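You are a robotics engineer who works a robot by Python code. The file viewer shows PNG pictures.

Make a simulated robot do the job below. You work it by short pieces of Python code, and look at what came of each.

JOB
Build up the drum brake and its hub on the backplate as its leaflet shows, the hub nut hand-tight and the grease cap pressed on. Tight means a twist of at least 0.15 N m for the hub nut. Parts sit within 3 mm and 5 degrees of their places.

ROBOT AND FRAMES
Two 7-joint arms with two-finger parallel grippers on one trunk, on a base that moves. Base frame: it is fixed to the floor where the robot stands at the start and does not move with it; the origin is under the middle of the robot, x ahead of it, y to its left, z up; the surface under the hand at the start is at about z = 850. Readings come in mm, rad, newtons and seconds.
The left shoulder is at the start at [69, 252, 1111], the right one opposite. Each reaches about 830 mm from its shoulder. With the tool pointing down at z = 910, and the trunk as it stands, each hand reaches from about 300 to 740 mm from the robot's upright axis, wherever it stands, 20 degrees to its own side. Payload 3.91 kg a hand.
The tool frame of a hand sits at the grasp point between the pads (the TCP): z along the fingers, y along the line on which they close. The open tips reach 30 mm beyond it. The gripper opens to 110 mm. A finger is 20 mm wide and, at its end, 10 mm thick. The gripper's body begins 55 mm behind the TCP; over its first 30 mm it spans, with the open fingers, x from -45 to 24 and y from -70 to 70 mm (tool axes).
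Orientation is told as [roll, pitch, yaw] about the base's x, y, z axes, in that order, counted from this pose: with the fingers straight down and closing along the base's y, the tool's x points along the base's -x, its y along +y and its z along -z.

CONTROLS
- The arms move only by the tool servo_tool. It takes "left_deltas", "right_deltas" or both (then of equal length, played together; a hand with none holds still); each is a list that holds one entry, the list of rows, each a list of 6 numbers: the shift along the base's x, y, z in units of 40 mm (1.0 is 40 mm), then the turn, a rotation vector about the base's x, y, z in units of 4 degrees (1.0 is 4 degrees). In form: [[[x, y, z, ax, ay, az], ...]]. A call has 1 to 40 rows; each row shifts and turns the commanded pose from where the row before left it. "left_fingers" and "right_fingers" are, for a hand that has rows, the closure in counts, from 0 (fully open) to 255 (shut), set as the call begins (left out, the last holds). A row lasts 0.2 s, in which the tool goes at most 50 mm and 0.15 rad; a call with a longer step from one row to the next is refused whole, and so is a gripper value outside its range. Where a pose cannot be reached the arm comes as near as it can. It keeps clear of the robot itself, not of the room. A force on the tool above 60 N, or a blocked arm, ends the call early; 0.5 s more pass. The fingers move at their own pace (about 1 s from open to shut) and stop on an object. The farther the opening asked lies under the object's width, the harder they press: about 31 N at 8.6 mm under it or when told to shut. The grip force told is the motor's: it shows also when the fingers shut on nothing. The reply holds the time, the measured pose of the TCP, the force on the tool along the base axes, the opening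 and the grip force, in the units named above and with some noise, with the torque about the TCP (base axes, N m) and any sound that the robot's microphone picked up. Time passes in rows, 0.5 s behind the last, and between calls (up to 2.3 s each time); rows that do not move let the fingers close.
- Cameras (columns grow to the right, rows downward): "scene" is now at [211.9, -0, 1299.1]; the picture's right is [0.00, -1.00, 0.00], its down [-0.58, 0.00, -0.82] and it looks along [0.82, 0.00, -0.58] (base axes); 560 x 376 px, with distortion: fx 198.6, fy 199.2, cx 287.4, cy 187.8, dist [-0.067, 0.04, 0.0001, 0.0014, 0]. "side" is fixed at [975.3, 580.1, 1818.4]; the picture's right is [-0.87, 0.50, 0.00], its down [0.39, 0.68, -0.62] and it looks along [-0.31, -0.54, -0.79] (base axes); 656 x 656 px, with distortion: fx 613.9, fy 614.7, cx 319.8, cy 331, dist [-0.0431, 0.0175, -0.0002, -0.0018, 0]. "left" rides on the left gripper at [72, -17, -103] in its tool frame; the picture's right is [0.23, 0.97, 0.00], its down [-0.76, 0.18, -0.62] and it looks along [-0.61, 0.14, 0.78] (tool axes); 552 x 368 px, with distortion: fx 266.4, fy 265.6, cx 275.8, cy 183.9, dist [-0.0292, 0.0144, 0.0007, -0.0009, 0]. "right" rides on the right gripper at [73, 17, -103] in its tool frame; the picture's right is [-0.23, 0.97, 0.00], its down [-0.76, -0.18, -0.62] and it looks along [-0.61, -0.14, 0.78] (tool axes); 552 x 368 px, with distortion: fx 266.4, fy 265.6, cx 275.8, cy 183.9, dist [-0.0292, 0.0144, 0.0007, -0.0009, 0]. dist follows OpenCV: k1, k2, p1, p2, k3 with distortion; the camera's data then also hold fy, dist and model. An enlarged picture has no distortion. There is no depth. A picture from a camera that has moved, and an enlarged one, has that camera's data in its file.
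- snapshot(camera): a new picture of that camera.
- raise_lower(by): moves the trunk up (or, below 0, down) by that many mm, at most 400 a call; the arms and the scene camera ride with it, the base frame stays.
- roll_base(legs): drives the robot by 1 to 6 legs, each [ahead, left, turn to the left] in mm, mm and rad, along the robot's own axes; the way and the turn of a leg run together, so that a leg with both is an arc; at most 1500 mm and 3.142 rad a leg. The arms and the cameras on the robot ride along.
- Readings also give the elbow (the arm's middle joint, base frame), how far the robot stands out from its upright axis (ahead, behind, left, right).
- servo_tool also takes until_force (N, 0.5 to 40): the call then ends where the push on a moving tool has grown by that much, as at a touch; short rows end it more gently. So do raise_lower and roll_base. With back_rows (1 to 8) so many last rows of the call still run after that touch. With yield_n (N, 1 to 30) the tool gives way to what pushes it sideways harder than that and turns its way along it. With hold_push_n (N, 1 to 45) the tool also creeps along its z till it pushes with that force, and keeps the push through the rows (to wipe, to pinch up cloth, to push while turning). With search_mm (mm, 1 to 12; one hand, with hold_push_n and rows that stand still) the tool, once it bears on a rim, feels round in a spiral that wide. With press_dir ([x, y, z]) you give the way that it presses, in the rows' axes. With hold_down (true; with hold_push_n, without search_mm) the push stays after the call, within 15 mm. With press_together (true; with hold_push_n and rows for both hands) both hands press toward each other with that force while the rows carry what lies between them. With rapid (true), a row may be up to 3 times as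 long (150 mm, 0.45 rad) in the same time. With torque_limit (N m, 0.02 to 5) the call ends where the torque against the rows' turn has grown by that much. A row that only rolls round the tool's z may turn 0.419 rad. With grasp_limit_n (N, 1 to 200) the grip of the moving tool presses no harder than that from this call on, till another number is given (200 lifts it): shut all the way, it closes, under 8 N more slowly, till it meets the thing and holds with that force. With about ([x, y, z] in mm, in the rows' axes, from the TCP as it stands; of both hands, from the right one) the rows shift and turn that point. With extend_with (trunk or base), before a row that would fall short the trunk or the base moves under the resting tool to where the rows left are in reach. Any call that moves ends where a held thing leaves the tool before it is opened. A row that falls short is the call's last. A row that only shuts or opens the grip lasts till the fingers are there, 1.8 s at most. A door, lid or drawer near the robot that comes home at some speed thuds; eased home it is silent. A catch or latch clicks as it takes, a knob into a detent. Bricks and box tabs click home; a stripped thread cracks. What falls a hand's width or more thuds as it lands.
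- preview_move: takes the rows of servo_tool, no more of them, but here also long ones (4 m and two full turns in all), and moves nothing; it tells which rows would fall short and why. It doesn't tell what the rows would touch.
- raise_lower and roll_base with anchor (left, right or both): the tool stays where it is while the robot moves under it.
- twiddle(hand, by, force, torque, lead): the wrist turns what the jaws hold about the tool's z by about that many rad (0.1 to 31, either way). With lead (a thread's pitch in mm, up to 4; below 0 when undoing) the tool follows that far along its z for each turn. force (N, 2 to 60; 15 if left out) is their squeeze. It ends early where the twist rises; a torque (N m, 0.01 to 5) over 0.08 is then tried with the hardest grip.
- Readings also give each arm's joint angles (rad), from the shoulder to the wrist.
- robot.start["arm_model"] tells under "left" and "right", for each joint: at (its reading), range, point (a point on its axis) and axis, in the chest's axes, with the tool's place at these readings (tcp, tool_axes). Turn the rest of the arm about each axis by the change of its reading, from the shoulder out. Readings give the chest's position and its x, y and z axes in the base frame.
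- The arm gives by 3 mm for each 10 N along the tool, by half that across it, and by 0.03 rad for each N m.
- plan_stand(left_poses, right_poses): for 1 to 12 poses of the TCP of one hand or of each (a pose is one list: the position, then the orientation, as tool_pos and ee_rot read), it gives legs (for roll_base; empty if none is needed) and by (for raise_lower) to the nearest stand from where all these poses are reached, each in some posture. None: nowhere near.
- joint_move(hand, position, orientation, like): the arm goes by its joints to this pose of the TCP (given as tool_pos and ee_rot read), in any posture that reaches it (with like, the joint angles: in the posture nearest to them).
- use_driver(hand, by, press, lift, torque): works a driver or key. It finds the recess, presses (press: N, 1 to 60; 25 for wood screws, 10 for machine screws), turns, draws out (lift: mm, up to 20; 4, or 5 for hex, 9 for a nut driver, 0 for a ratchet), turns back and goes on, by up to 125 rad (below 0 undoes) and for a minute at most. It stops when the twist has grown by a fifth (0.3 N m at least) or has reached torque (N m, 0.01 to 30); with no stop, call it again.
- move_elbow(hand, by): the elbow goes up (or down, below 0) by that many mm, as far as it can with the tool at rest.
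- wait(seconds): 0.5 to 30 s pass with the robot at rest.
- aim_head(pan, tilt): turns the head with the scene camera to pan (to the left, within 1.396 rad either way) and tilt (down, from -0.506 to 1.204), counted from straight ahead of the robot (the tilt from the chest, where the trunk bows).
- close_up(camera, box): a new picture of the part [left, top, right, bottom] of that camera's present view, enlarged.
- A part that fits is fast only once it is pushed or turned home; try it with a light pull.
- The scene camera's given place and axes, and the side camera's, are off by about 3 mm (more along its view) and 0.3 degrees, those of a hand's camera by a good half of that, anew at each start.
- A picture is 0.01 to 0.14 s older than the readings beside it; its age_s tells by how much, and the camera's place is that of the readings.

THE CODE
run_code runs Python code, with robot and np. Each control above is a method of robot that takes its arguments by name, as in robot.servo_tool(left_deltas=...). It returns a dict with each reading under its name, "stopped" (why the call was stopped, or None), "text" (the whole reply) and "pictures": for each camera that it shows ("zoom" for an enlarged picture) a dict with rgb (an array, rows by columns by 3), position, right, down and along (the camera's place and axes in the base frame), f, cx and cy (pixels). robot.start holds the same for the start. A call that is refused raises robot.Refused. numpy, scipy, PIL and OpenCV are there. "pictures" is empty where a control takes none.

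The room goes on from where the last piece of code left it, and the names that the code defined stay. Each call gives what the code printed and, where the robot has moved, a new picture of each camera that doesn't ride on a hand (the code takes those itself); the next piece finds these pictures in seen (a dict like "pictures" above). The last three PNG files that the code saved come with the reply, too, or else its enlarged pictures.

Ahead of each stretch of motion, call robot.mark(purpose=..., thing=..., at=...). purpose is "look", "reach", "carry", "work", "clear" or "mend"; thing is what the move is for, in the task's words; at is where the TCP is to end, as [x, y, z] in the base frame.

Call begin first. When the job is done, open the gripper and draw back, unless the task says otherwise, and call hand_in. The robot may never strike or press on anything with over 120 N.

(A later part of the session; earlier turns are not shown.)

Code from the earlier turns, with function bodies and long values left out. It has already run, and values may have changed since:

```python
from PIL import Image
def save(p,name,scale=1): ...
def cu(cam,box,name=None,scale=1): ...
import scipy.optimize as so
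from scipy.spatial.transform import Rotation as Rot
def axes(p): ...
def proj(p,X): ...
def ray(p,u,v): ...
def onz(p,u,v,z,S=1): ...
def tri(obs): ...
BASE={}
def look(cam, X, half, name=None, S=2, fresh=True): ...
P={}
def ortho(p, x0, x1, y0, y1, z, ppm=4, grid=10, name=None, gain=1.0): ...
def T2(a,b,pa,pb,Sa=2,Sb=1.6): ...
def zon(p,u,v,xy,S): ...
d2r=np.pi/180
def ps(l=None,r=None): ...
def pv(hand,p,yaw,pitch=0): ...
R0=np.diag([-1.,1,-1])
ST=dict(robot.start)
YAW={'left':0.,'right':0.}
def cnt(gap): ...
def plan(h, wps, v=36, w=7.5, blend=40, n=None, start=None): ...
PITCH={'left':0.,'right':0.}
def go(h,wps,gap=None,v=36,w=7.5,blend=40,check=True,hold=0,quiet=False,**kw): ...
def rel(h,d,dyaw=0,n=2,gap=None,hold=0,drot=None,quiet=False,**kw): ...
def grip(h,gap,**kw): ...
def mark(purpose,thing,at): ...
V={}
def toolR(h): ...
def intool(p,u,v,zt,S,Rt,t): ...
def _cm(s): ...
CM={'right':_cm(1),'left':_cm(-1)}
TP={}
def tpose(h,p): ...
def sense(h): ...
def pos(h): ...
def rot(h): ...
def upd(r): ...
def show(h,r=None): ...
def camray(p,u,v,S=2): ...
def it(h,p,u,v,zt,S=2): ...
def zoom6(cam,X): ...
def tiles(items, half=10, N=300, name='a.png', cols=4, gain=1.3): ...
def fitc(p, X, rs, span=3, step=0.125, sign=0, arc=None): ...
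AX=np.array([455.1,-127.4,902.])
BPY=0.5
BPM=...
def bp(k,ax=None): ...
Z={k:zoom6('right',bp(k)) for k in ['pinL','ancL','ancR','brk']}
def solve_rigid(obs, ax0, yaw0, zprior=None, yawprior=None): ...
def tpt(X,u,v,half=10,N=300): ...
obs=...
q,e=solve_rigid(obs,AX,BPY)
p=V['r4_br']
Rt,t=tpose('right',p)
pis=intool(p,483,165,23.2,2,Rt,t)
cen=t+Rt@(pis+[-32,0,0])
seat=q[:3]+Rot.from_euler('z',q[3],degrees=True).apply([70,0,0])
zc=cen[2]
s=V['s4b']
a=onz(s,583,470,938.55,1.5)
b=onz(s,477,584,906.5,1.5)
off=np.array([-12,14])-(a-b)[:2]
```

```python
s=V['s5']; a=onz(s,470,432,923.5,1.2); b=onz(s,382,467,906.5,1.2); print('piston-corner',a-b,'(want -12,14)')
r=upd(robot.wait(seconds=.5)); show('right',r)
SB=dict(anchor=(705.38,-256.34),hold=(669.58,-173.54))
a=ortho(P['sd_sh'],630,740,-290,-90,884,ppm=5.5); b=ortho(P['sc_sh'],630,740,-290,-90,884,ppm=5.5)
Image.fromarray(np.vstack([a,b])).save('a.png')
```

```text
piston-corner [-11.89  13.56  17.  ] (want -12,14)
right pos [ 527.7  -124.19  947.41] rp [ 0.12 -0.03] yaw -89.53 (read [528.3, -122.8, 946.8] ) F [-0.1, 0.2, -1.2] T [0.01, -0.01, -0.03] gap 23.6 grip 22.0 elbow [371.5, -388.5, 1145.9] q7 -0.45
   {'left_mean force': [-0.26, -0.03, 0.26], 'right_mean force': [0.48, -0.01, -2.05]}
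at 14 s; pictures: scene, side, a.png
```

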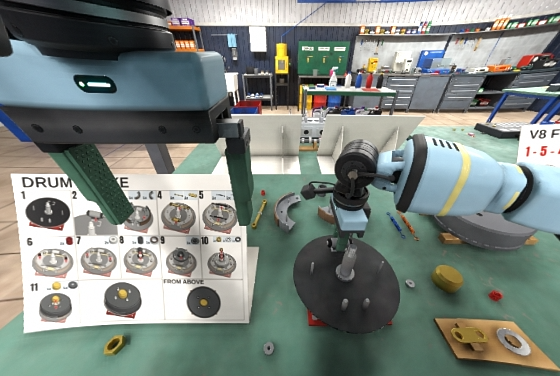

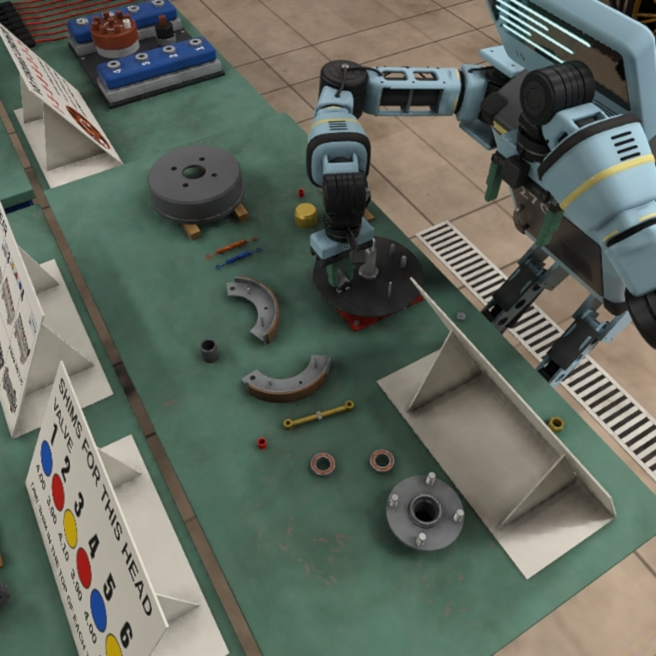

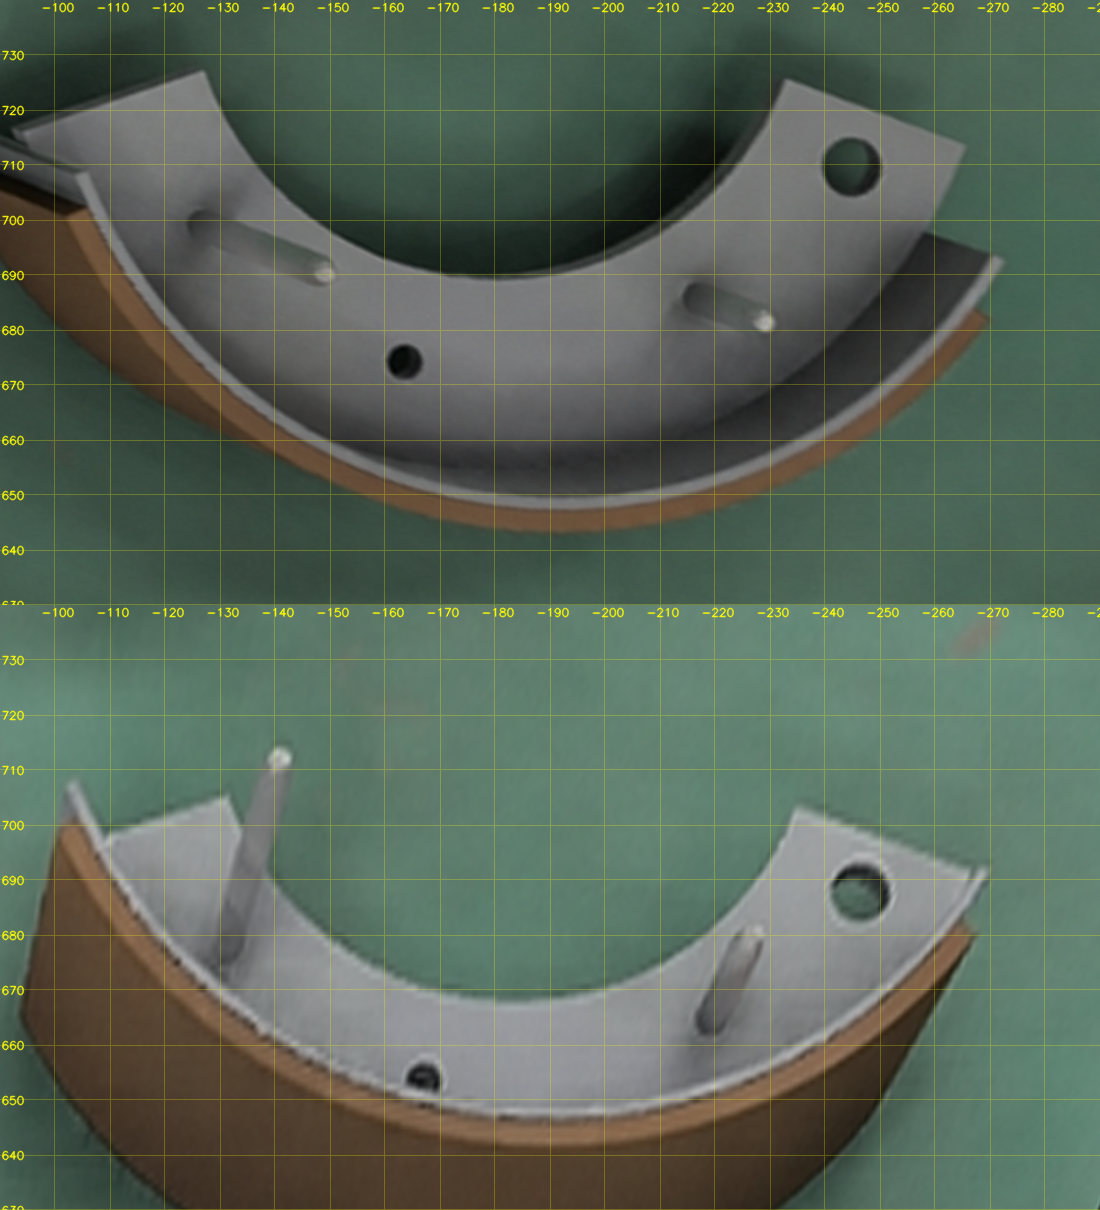

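```python
DC={'right':np.array([-3.5,.35,0]),'left':np.zeros(3)}; DW=np.array([4.5,.2,-1.8])
CT={'right':np.array([73,17,-103.])+DC['right'],'left':np.array([72,-17,-103.])}
def fix(cam,p):
    p=dict(p)
    p['position']=np.array(p['position'],float)+(axes(p).T@CM[cam]@DC[cam] if cam in DC else DW); p['cam']=cam
    return p
def snap(cam):
    BASE[cam]=fix(cam,robot.snapshot(camera=cam)['pictures'][cam]); return BASE[cam]
def cu(cam,box,name=None,scale=1):
    p=fix(cam,robot.close_up(camera=cam,box=[int(b) for b in box])['pictures']['zoom'])
    if name: save(p,name,scale)
    return p
def look(cam,X,half,name=None,S=2,fresh=False):
    b=BASE[cam] if cam in DC else snap(cam); H,W=b['rgb'].shape[:2]
    uv=proj(b,X); dep=(np.array(X)-b['position'])@b['along']; h=min(max(half*b['f']/dep,H/12),H/2); w=h*W/H
    u=np.clip(uv[0],w,W-w); v=np.clip(uv[1],h,H-h)
    return cu(cam,[round(max(u-w,0)),round(max(v-h,0)),round(min(u+w,W)),round(min(v+h,H))],name,S)
def sense(h):
    TP[h]=tpose(h,snap(h)); y=rot(h).as_euler('xyz',degrees=True)[2]; YAW[h]+=(y-YAW[h]+180)%360-180
def pos(h): return (TP[h][1]+np.array(ST[h+'_tool_pos']))/2
def rot(h): return Rot.concatenate([Rot.from_matrix(TP[h][0]@R0),Rot.from_euler('xyz',ST[h+'_ee_rot'])]).mean()
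def show(h,r=None):
    print(h,'pos',pos(h),'(cam-read',TP[h][1]-ST[h+'_tool_pos'],') rp',rot(h).as_euler('xyz',degrees=True)[:2],'yaw %.2f'%YAW[h],'F',ST[h+'_contact_force'],'T',ST[h+'_wrist_torque'],'gap',ST[h+'_finger_gap'],'grip',ST[h+'_gripper_force'],'elbow',ST[h+'_elbow'],'q7 %.2f'%ST[h+'_joint angles'][6])
    if r is not None:
        if r.get('stopped'): print('  STOPPED:',r['stopped'][:110])
        ex={k:v for k,v in r.items() if k not in robot.start and k!='pictures' and 'joints allow' not in k and not k.startswith('stopped') and not (k.endswith('mean force') and not k.startswith(h))}
        if ex: print('  ',ex)
def go(h,wps,gap=None,v=36,w=7.5,blend=40,check=True,hold=0,pre=0,quiet=False,**kw):
    rows,end=plan(h,wps,v,w,blend); rows=[[0.]*6]*pre+rows+[[0.]*6]*hold
    if check:
        t=robot.preview_move(**{h+'_deltas':[rows[:40]]})['text']
        if 'every row is in reach' not in t: print('NOT MOVED:',t); raise RuntimeError('reach')
    if gap is not None: kw[h+'_fingers']=cnt(gap)
    for i in range(0,len(rows),40):
        r=upd(robot.servo_tool(**{h+'_deltas':[rows[i:i+40]]},**kw))
        if r['stopped']: break
    PITCH[h]=end[4]
    if not quiet or r['stopped']: show(h,r)
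    return r
for k in P: P[k]=fix({'sc':'scene','sd':'side','r_':'right','l_':'left'}[k[:2]],P[k])
for h in YAW: sense(h)
AX=np.array([459.6,-127.2,900.3]); TZ=850.3
mark('clear','wheel cylinder',(528,-123,985))
r=grip('right',33)
mark('reach','left brake shoe',(651.3,-201.2,899.5))
r=go('right',[(528,-123,990,-89.5),(651.3,-201.2,965,-83.9),(651.3,-201.2,925,-83.9)],blend=25)
V['B0']=look('right',(680,-190,868),90,'a.png',2)
V['s6']=cu('side',[300,245,380,325],'b.png',1)
```

```text
right pos [ 528.06 -123.49  947.2 ] (cam-read [-0.48 -1.38  0.6 ] ) rp [0.12 0.07] yaw -89.49 F [-0.5, 0.3, -1.0] T [0.02, -0.01, 0.03] gap 33.1 grip 0.0 elbow [371.5, -388.5, 1145.9] q7 -0.45
   {'right_mean force': [-0.08, -0.07, -0.33]}
right pos [ 652.68 -202.07  924.91] (cam-read [-1.43 -1.54 -0.57] ) rp [0.05 0.01] yaw -83.88 F [-0.2, -0.4, 0.3] T [0.01, -0.07, -0.02] gap 33.1 grip 0.0 elbow [385.1, -359.1, 1120.7] q7 -1.05
at 16 s; pictures: scene, side, a.png, b.png
```

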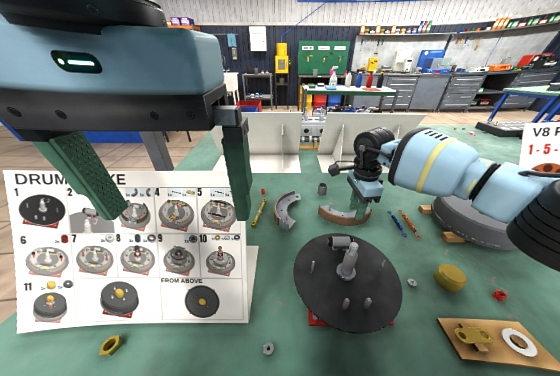

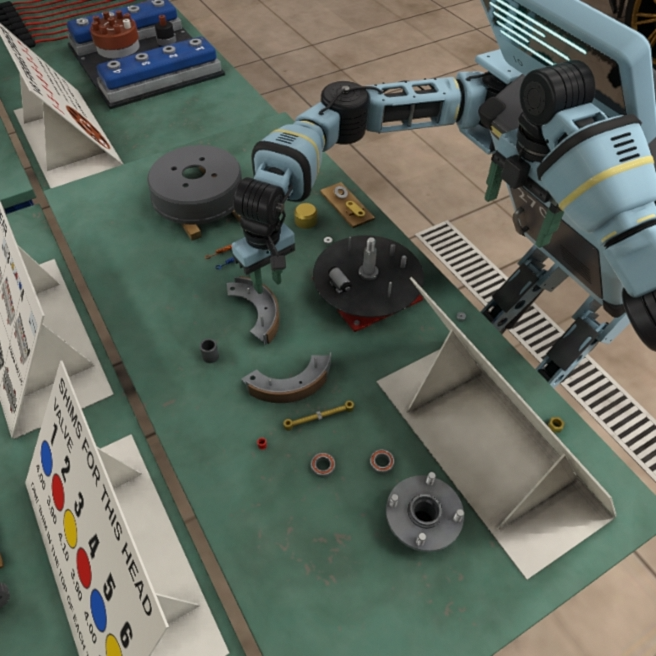

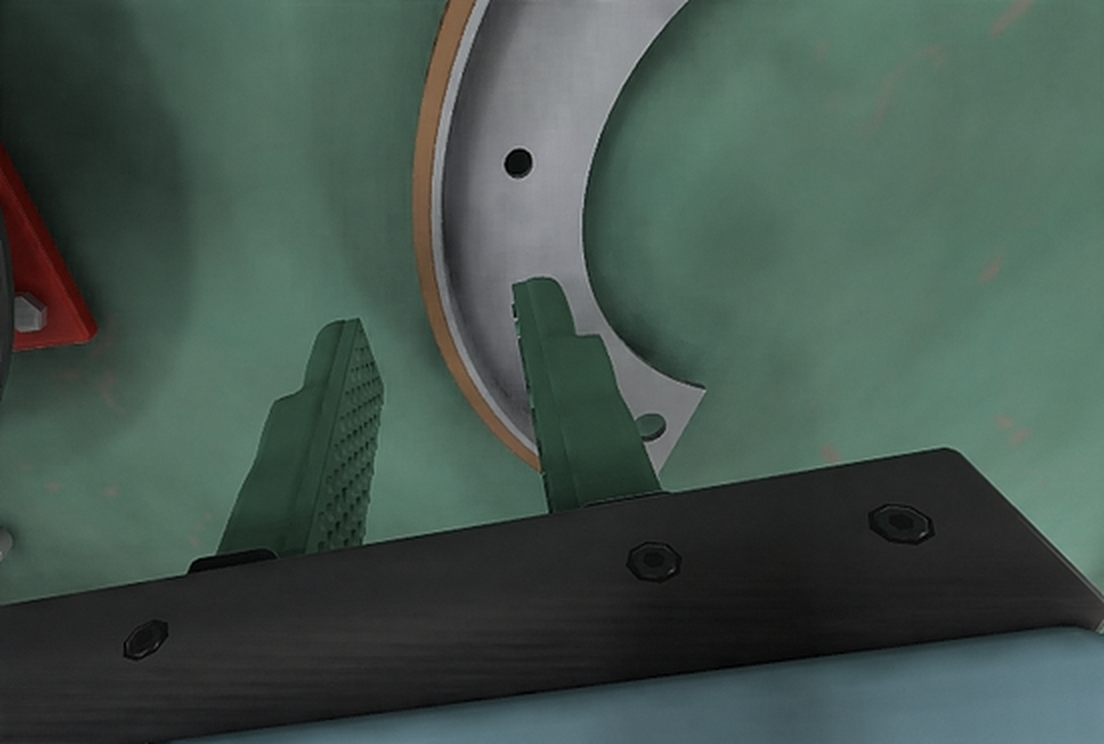

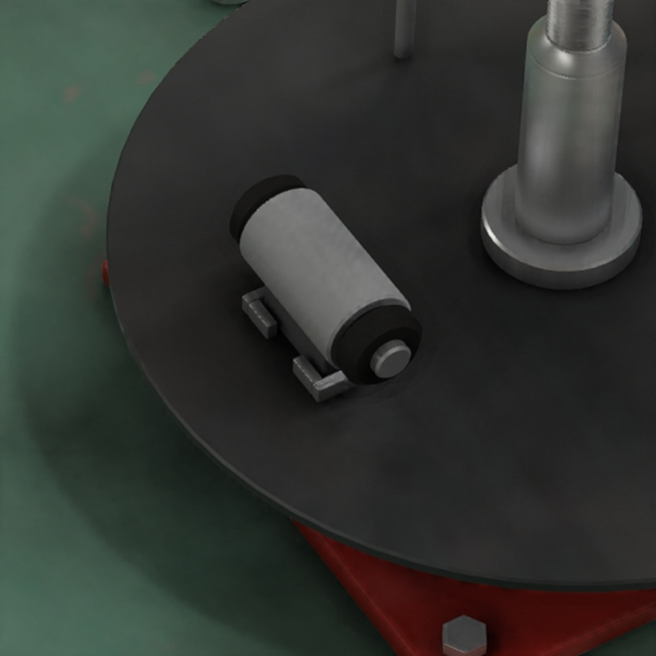

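```python
WZ=TZ+18
p=V['B0']; h0=onz(p,518,163,WZ,2); a0=onz(p,650,427,WZ,2)
zh=zoom6('right',h0); za=zoom6('right',a0)
h1,sc=fitc(zh,h0,[3.25],sign=1); a1,sc2=fitc(za,a0,[5.4],sign=1); print(h1,a1,np.linalg.norm(h1-a1))
def shoe_frame(hold,anc,side):
    # side +1 left, -1 right: returns centre and heading of the shoe's model frame
    m=np.array([71.6,54.*side]); d=(hold-anc)[:2]; th=np.arctan2(d[1],d[0])-np.arctan2(m[1],m[0]); Rz=Rot.from_euler('z',th)
    return hold-Rz.apply([0,74.*side,0]),th/d2r
c,th=shoe_frame(h1,a1,1); print('centre',c,th)
g=c+Rot.from_euler('z',th+110,degrees=True).apply([94.9,0,0]); Rt,t=TP['right']; print('grip',g,'yaw',th+110-270,'tool',t)
tiles([('hold',zh,h1,[3.25]),('anchor',za,a1,[5.4]),('rim',p,np.r_[(c+Rot.from_euler('z',th+90,degrees=True).apply([95,0,0]))[:2],TZ+32],[3])],name='a.png')
```

```text
[ 673.13 -173.44  868.3 ] [ 708.61 -254.47  868.3 ] 88.450398502882
centre [ 745.12 -190.57  868.3 ] 76.62159280961853
grip [ 650.86 -201.51  868.3 ] yaw -83.37840719038147 tool [ 651.97 -202.84  924.63]
at 16 s; pictures: a.png
```

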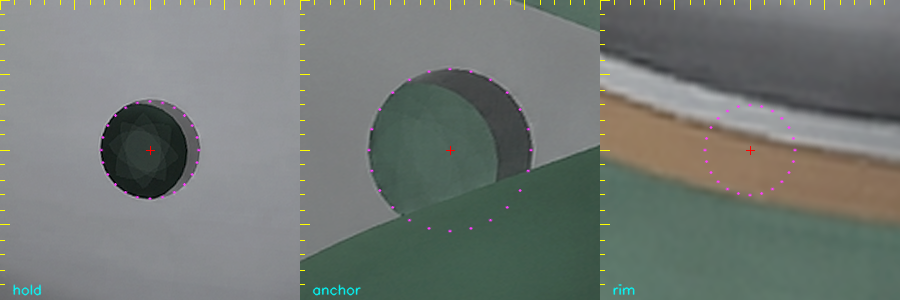

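```python
r=rel('right',[-1.3,1.2,-26],dyaw=.5,n=5,gap=22,grasp_limit_n=200)
r=grip('right',0)
V['B1']=look('right',(680,-195,868),75,'a.png',2)
```

```text
right pos [ 651.27 -201.35  898.22] (cam-read [ 0.14 -1.3  -0.75] ) rp [ 0.01 -0.06] yaw -83.28 F [-0.1, 0.3, 0.4] T [-0.01, 0.01, 0.02] gap 22.0 grip 0.0 elbow [386.1, -358.9, 1103.9] q7 -1.06
right pos [ 651.2  -201.25  898.52] (cam-read [ 0.21 -1.3  -0.77] ) rp [ 0.02 -0.06] yaw -83.18 F [-0.1, 0.5, 0.1] T [0.04, -0.02, 0.07] gap 6.0 grip 30.9 elbow [386.1, -358.9, 1103.9] q7 -1.06
   {'right_mean force': [-0.01, 0.19, 0.45]}
at 18 s; pictures: scene, side, a.png
```

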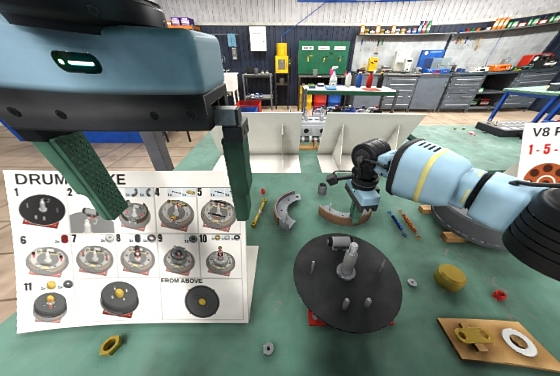

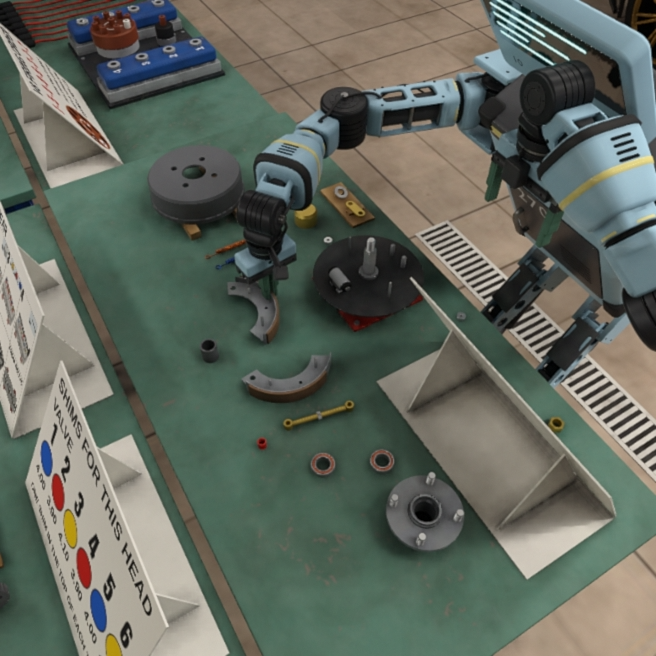

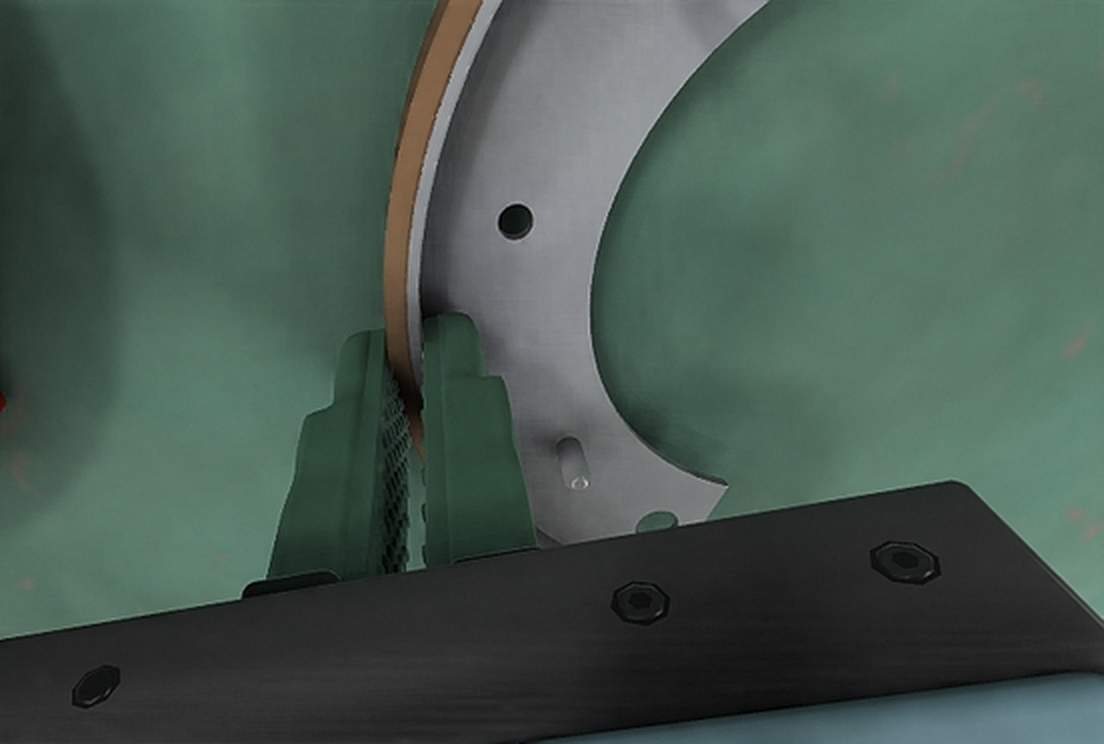

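```python
def W2T(p,X):
    Rt,t=tpose(p['cam'],p); return (np.array(X)-t)@Rt
def T2W(h,x): Rt,t=TP[h]; return t+Rt@np.array(x,float)
p=V['B1']; zw=TP['right'][1][2]-31
h0=onz(p,515,221,zw,2); a0=onz(p,657,523,zw,2); s0=onz(p,580,483,zw+15,2)
zh=zoom6('right',h0); za=zoom6('right',a0); zs=zoom6('right',s0)
h1,_=fitc(zh,h0,[3.25],sign=1); a1,_=fitc(za,a0,[5.4],sign=1,arc=np.arange(-10,190,5)); print(np.linalg.norm(h1-a1))
IH=dict(hold=W2T(p,h1),anc=W2T(p,a1),short=W2T(p,s0)); print(IH)
tiles([('hold',zh,h1,[3.25]),('anchor',za,a1,[5.4]),('short',zs,s0,[1.3])],name='a.png')
mark('carry','left brake shoe',(426.3,-38.2,949))
r=go('right',[(651,-201,975,-86),(590,-120,1050,-120),(440,-35,1040,-159.5),(426.3,-38.2,1020,-159.5),(426.3,-38.2,984,-159.5)],v=30,w=6,blend=50) if 0 else None
rows,_=plan('right',[(651,-201,985,-86),(580,-130,1062,-118),(450,-45,1062,-155),(426.3,-38.2,1030,-159.5),(426.3,-38.2,984,-159.5)],30,6,50)
print(len(rows),robot.preview_move(right_deltas=[rows])['text'])
```

```text
89.14684384721062
{'hold': array([24.89, 25.52, 30.97]), 'anc': array([-60.71,  50.41,  31.16]), 'short': array([-28.95,  30.37,  16.08])}
19 every row is in reach
at 18 s; pictures: scene, side, a.png
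```

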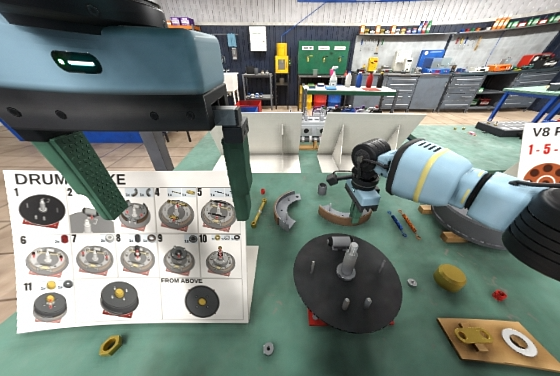

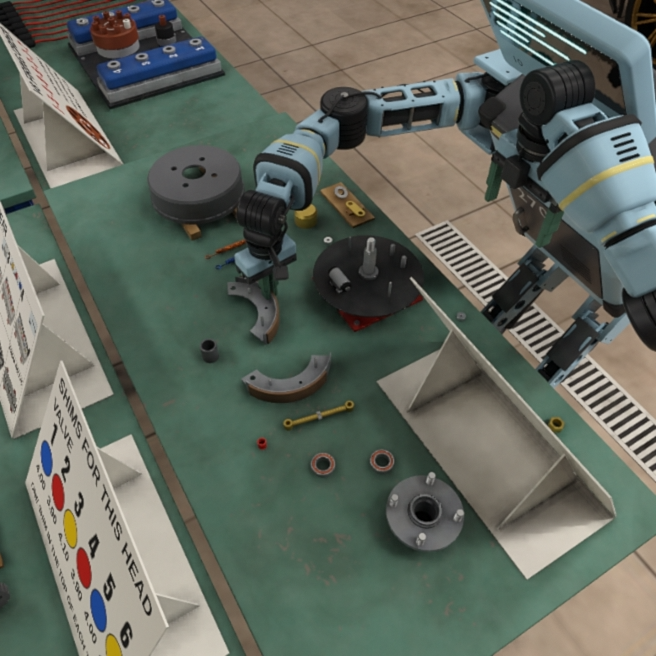

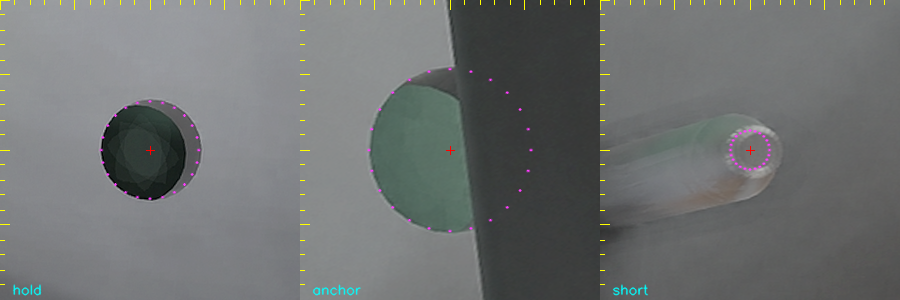

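```python
r=go('right',[(651,-201,985,-86),(580,-130,1062,-118),(450,-45,1062,-155),(426.3,-38.2,1030,-159.5),(426.3,-38.2,984,-159.5)],v=30,w=6,blend=50)
save(BASE['right'],'a.png',2)
V['s7']=look('side',(440,-70,940),100,'b.png',1.4)
```

```text
right pos [425.86 -37.   983.38] (cam-read [-1.87  2.    0.75] ) rp [-0.16 -0.19] yaw -159.57 F [0.0, 0.4, -2.1] T [0.02, 0.02, 0.04] gap 6.0 grip 31.0 elbow [380.5, -340.3, 1190.4] q7 1.16
at 23 s; pictures: scene, side, a.png, b.png
```

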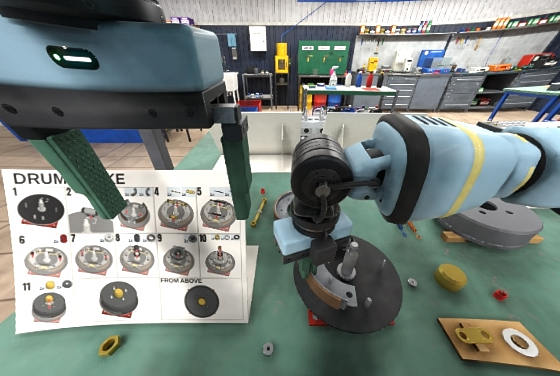

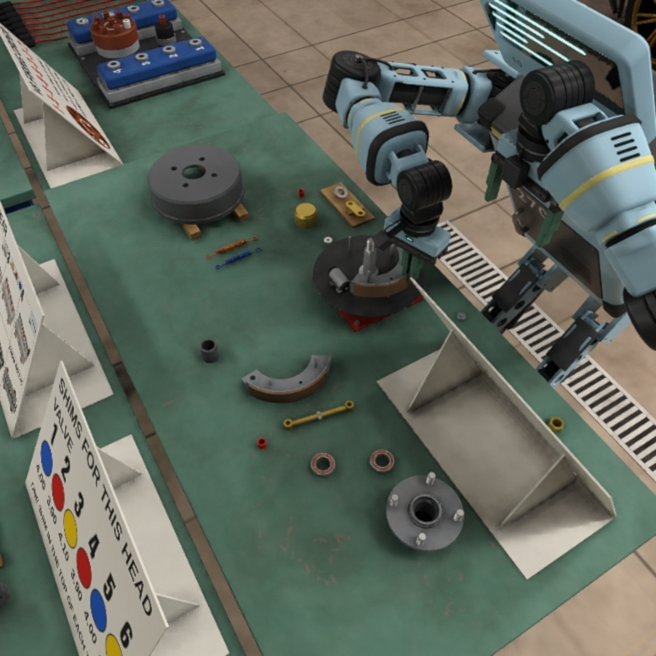

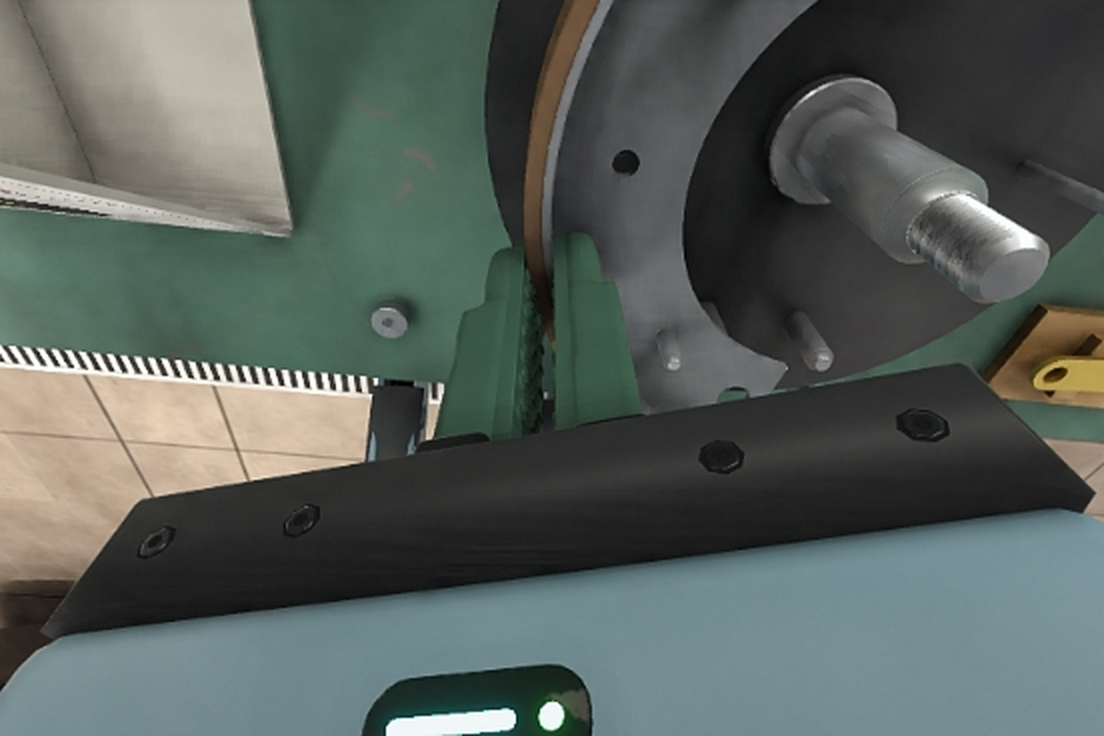

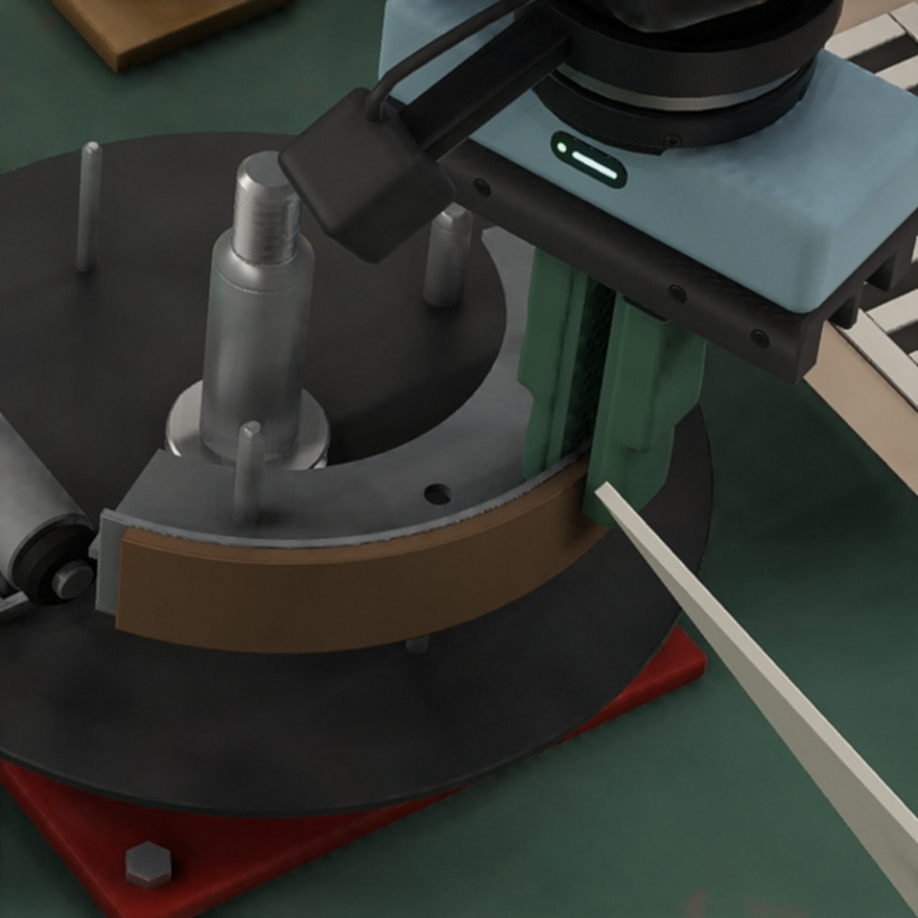

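```python
for z in (6,8):
  for r_ in (19,19.5,20,20.5):
    print(z,r_,[ (lambda o:(np.round(o[0][:2]-AX[:2],2).tolist(),round(float(o[1]),2)))(fitc(P[k],bp((0,0,z)),[r_],span=3,step=.2)) for k in ('sd_bp','sc_bp','r_bp')])
for k in ('sd_bp','sc_bp','r_bp'): print(k,'axle top',[(np.round(fitc(P[k],bp('axle'),[r_],step=.2)[0]-bp('axle'),2).tolist()) for r_ in (6,6.2)])
Z={k:zoom6('right',bp(k)) for k in ['axle','ancR']}; Z['fl']=look('right',bp((0,0,8)),26)
for k in IH: Z[k]=zoom6('right',T2W('right',IH[k]))
tiles([('axle',Z['axle'],bp('axle'),[6.2]),('ancR',Z['ancR'],bp('ancR'),[2.6])]+[(k,Z[k],T2W('right',IH[k]),[r_]) for k,r_ in [('hold',3.25),('anc',5.4),('short',1.3)]],name='a.png',cols=5,N=260)
tiles([('flange',Z['fl'],bp((0,0,8)),[20]),('sd',P['sd_bp'],bp((0,0,8)),[20]),('sc',P['sc_bp'],bp((0,0,8)),[20]),('r',P['r_bp'],bp((0,0,8)),[20])],half=25,name='b.png',N=325)
```

```text
6 19 [([-1.2, -0.8], 0.66), ([-1.0, 0.0], 0.72), ([-1.4, -0.2], 0.79)]
6 19.5 [([-0.4, -1.6], 0.73), ([-0.4, 0.4], 0.86), ([-1.0, 0.4], 0.98)]
6 20 [([-1.0, -2.2], 0.97), ([0.2, 0.4], 1.12), ([-0.4, 0.2], 1.28)]
6 20.5 [([-1.2, -2.4], 0.85), ([0.6, 0.0], 0.84), ([-0.2, 0.8], 0.96)]
8 19 [([-0.2, 0.6], 0.67), ([-2.2, 0.8], 0.74), ([-2.0, -0.6], 0.83)]
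8 19.5 [([0.8, -0.4], 0.74), ([-1.4, 1.2], 0.92), ([-1.4, -0.4], 1.03)]
8 20 [([0.2, -0.6], 0.99), ([-1.0, 1.0], 1.12), ([-1.2, 0.0], 1.25)]
8 20.5 [([0.0, -0.8], 0.82), ([-0.4, 0.8], 0.81), ([-0.4, 0.2], 0.9)]
sd_bp axle top [[-0.2, -1.2, 0.0], [-0.2, -1.0, 0.0]]
sc_bp axle top [[-0.4, 0.4, 0.0], [-0.4, 0.4, 0.0]]
r_bp axle top [[-0.2, 0.6, 0.0], [-0.4, 0.6, 0.0]]
at 23 s; pictures: a.png, b.png
```

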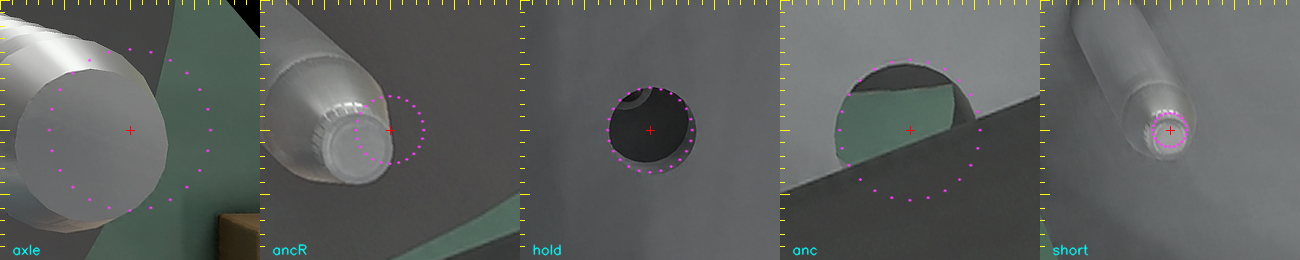

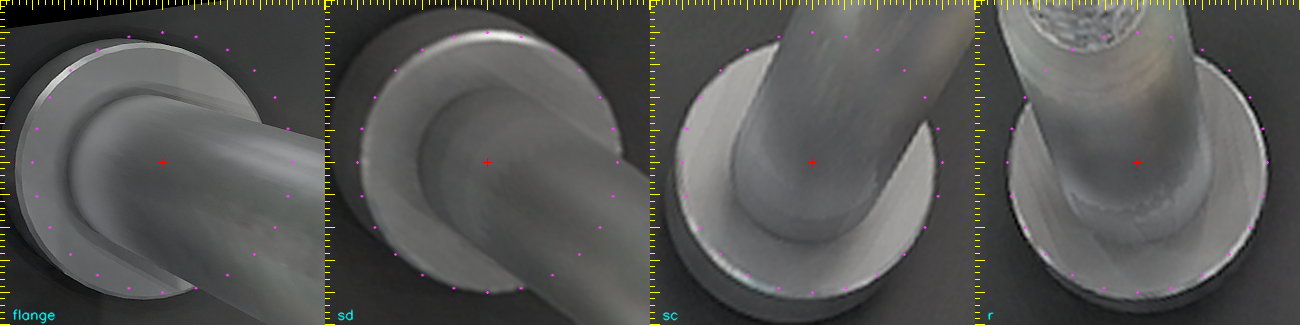

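```python
BPM['fl']=(0,0,7.3); RAD={'axle':[5.85],'ancL':[2.5],'ancR':[2.5],'fl':[20],'pinL':[1.2],'pinR':[1.2]}
def locate(h,keys,guess=(0,0),span=3,extra=[],name='a.png',zprior=.3,yawprior=2,N=220):
    obs=[]; its=[]; g=np.r_[guess,0]
    for k in keys:
        X=bp(k)+g; p=look(h,X,26) if k=='fl' else zoom6(h,X); Xs,sc=fitc(p,X,RAD[k],span=span,step=.2 if k=='fl' else .1)
        obs.append((p,Xs,BPM[k])); its.append((k,p,Xs,RAD[k]))
    q,e=solve_rigid(obs+extra,AX+g,BPY,zprior,yawprior); print('backplate',q,'res',e)
    if name: tiles([i for i in its if i[0]!='fl'],name=name,cols=6,N=N,half=8)
    return q
def bq(q,k): return q[:3]+Rot.from_euler('z',q[3],degrees=True).apply(BPM[k] if isinstance(k,str) else k)
q=locate('right',['axle','ancR','fl'],(-1.2,2.8),span=1.5)
q2=locate('right',['axle','ancR','fl'],(-1.2,2.8),span=1.5,zprior=0,yawprior=0,name=None)
def inhand(h,X,rs,zt=None,**kw):
    W=T2W(h,X); p=zoom6(h,W); Xs,_=fitc(p,W,rs,span=1.5,step=.1,**kw); return Xs,p
hh,ph=inhand('right',IH['hold'],[3.3],sign=1); aa,pa=inhand('right',IH['anc'],[5.5],sign=1,arc=np.arange(-70,110,5))
print('hold',hh,'pin',bq(q,'pinL'),bq(q,'pinL')-hh,'\nanc',aa,bq(q,'ancL'),bq(q,'ancL')-aa, np.linalg.norm(hh-aa))
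pt=bq(q,'pinL'); tiles([('pin through hole',ph,pt,[1.2,2.4]),('hold',ph,hh,[3.3]),('anc',pa,aa,[5.5])],name='b.png',half=7,gain=2)
```

```text
backplate [ 458.04 -124.79  900.14    0.5 ] res [0.31 0.21 0.11]
backplate [ 458.   -124.88  900.03    0.47] res [0.3  0.23 0.08]
hold [456.97 -51.41 952.58] pin [457.39 -50.79 941.44] [  0.43   0.62 -11.14] 
anc [ 385.04 -104.11  952.8 ] [ 386.26 -105.41  929.84] [  1.23  -1.3  -22.96] 89.17171078611437
at 23 s; pictures: a.png, b.png
```

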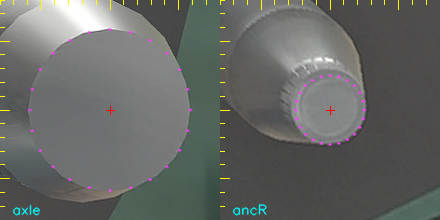

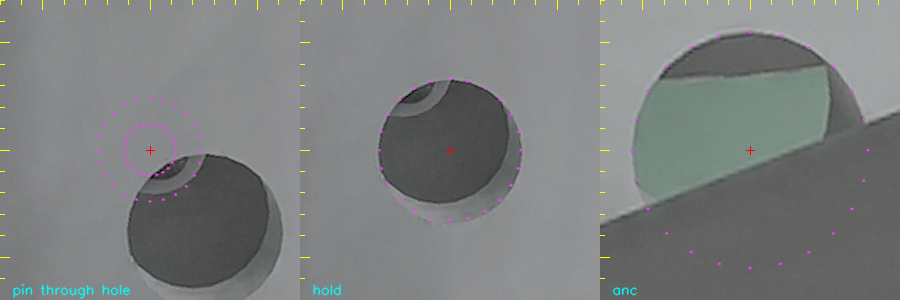

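```python
r=rel('right',[0.1,0,-6],dyaw=1.3,n=3)
hh,ph=inhand('right',IH['hold'],[3.3],sign=1); aa,pa=inhand('right',IH['anc'],[5.5],sign=1,arc=np.arange(-70,110,5))
g=(hh-bp('pinL'))[:2]
q=locate('right',['axle','ancR','fl'],g,span=2.5)
print('hold',bq(q,'pinL')-hh,'anc',bq(q,'ancL')-aa)
tiles([('pin through hole',ph,np.r_[hh[:2],bq(q,'pinL')[2]],[1.2,2.4])],name='b.png',half=7,gain=2)
```

```text
right pos [424.88 -37.16 977.36] (cam-read [-0.84  0.47  0.12] ) rp [-0.27 -0.31] yaw -158.65 F [-0.5, 0.0, -2.3] T [0.08, 0.07, 0.01] gap 6.0 grip 31.1 elbow [381.0, -344.2, 1187.4] q7 1.15
backplate [ 458.44 -125.62  899.5     0.51] res [0.35 0.16 0.16]
hold [ 1.08  0.12 -5.37] anc [  1.04  -0.67 -17.14]
at 23 s; pictures: scene, side, a.png, b.png
```

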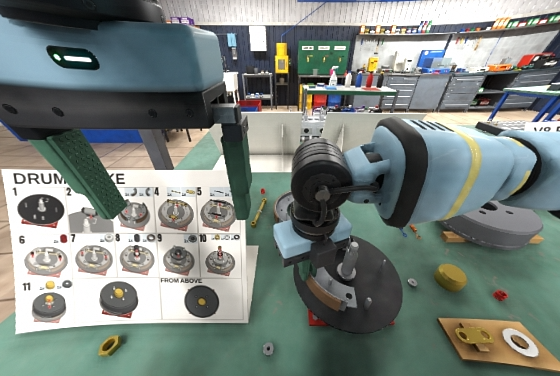

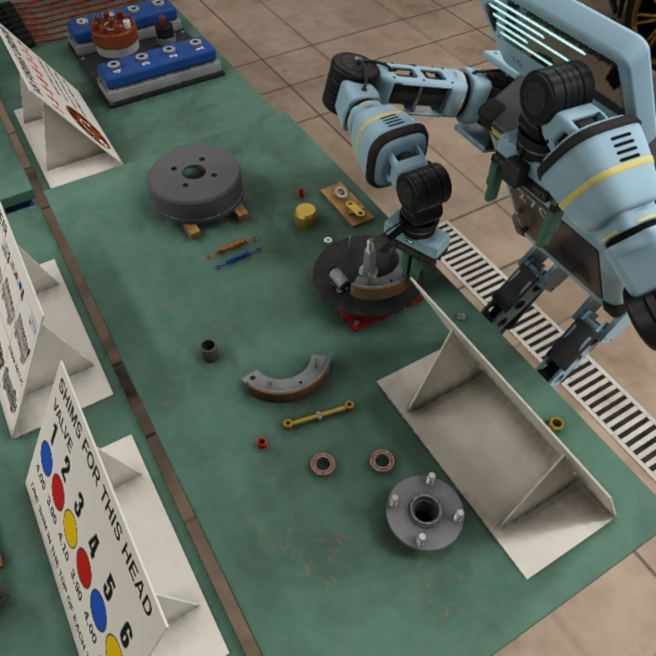

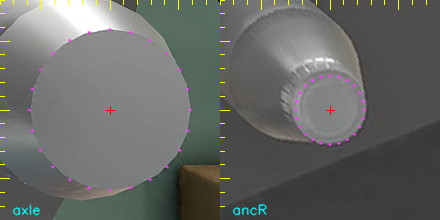

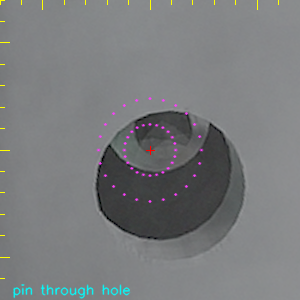

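```python
rows=[[1.2/40,-.45/40,-1/40,0,0,.3/4]]+[[0,0,-4/40,0,0,0]]*8
r=upd(robot.servo_tool(right_deltas=[rows],until_force=6)); show('right',r)
look('right',(430,-70,920),80,'a.png',1.5)
V['s8']=look('side',(440,-70,925),100,'b.png',1.3)
```

```text
right pos [424.96 -38.04 949.05] (cam-read [ 0.51 -0.68  1.3 ] ) rp [-0.15  0.2 ] yaw -158.12 F [-0.1, -0.3, -2.0] T [0.04, 0.06, 0.0] gap 6.0 grip 31.0 elbow [386.0, -341.0, 1172.6] q7 1.15
  STOPPED: stopped in row 9 (right hand): the force on the tool changed by as much as was asked; the commanded pose now l
at 26 s; pictures: scene, side, a.png, b.png
```

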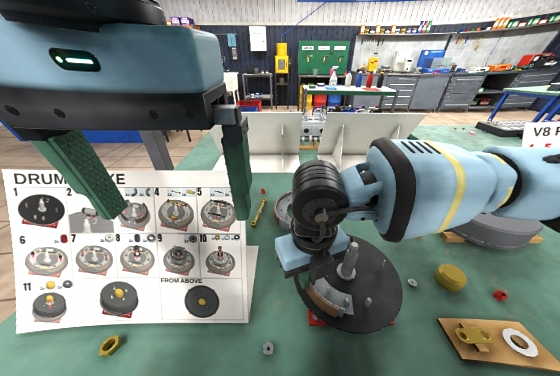

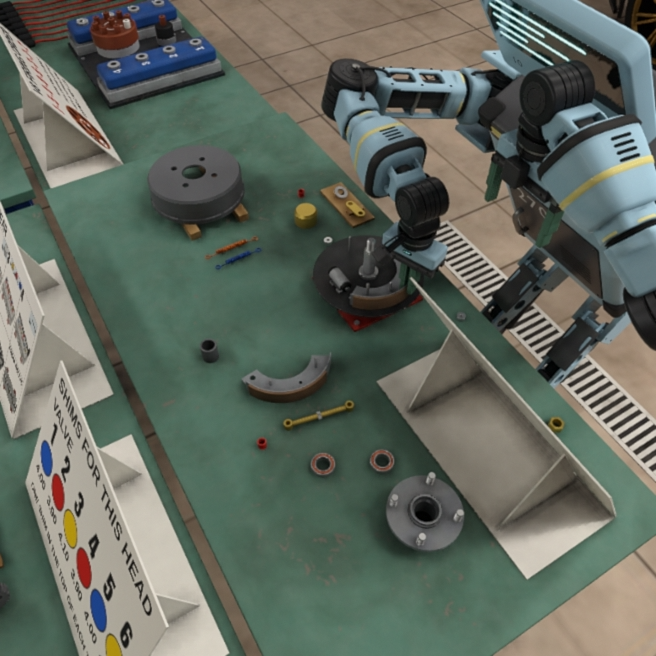

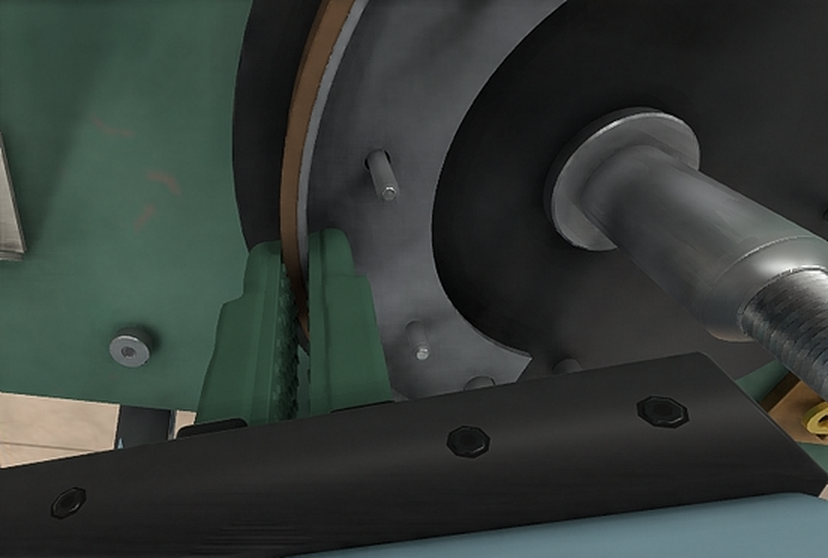

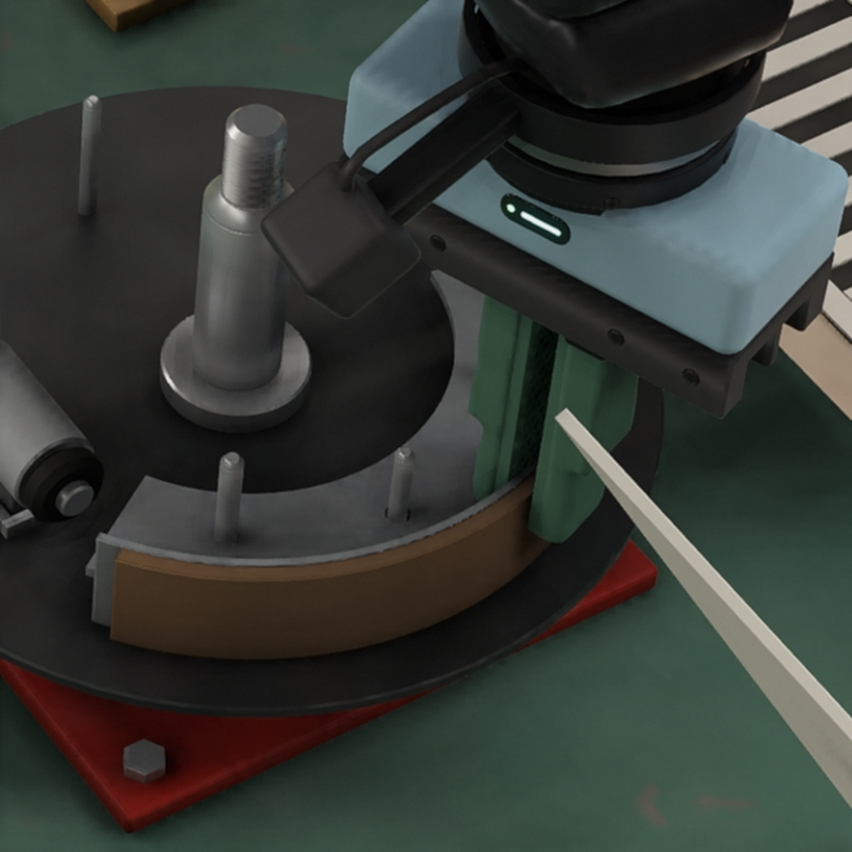

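```python
cA,thA=shoe_frame(np.array([698.8,18.8,868]),np.array([771.2,-34.5,868]),-1); print(cA,thA)
RP={'A':(749,26,899,-211),'Ap':(410,-208,949,-31),'Ap^':(410,-208,1060,-31),'pl':(351,-348,897,-90),'plp':(388,-127,950,-90),'plp^':(388,-127,1030,-90),'st':(703,93,882,-8),'stp':(505,-127,952,-90),'spr':(655,-380,882,0),'red':(430,-455,882,0),'redL':(816,93,882,-90),'pinL':(460,-53,950,-90),'cupL':(335,35,882,-90),'spc':(816,-130,900,-90),'ax':(460,-127,1050,-90),'b1':(744,180,882,-90),'b2':(654,225,882,-90)}
def reach(h,p,b,dz=0):
    q=Rot.from_euler('z',-b[2],degrees=True).apply([p[0]-b[0],p[1]-b[1],p[2]-dz])
    r=robot.plan_stand(**{h+'_poses':[[*map(float,q),0,0,float((p[3]-b[2])*d2r)]]})
    return r['legs']==[] and r['by']==0
import time; t0=time.time()
for b in [(110,110,0),(130,130,0),(150,100,0),(100,100,15),(130,50,15),(130,130,15),(100,50,25)]:
    print(b,'fails:',[k for k,p in RP.items() if not reach('right',p,b)],round(time.time()-t0))
```

```text
[699.66 -55.2  868.  ] 180.66318244050086
(110, 110, 0) fails: ['A', 'Ap', 'plp', 'plp^', 'st', 'spr', 'redL', 'cupL', 'spc', 'b1', 'b2'] 4
(130, 130, 0) fails: ['A', 'Ap', 'plp', 'plp^', 'st', 'spr', 'redL', 'cupL', 'spc', 'b1', 'b2'] 8
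(150, 100, 0) fails: ['A', 'Ap', 'Ap^', 'pl', 'plp', 'plp^', 'st', 'redL', 'cupL', 'spc', 'b1', 'b2'] 12
(100, 100, 15) fails: ['A', 'Ap', 'Ap^', 'pl', 'plp', 'plp^', 'st', 'redL', 'pinL', 'cupL', 'spc', 'b1', 'b2'] 15
(130, 50, 15) fails: ['A', 'Ap', 'Ap^', 'pl', 'plp', 'plp^', 'stp', 'redL', 'pinL', 'cupL', 'spc', 'ax', 'b1', 'b2'] 19
(130, 130, 15) fails: ['Ap', 'Ap^', 'plp', 'plp^', 'stp', 'redL', 'pinL', 'cupL', 'spc', 'ax', 'b1'] 23
(100, 50, 25) fails: ['Ap', 'Ap^', 'pl', 'plp', 'plp^', 'stp', 'redL', 'pinL', 'cupL', 'spc', 'ax', 'b1', 'b2'] 26
at 26 s; pictures: scene, side
```

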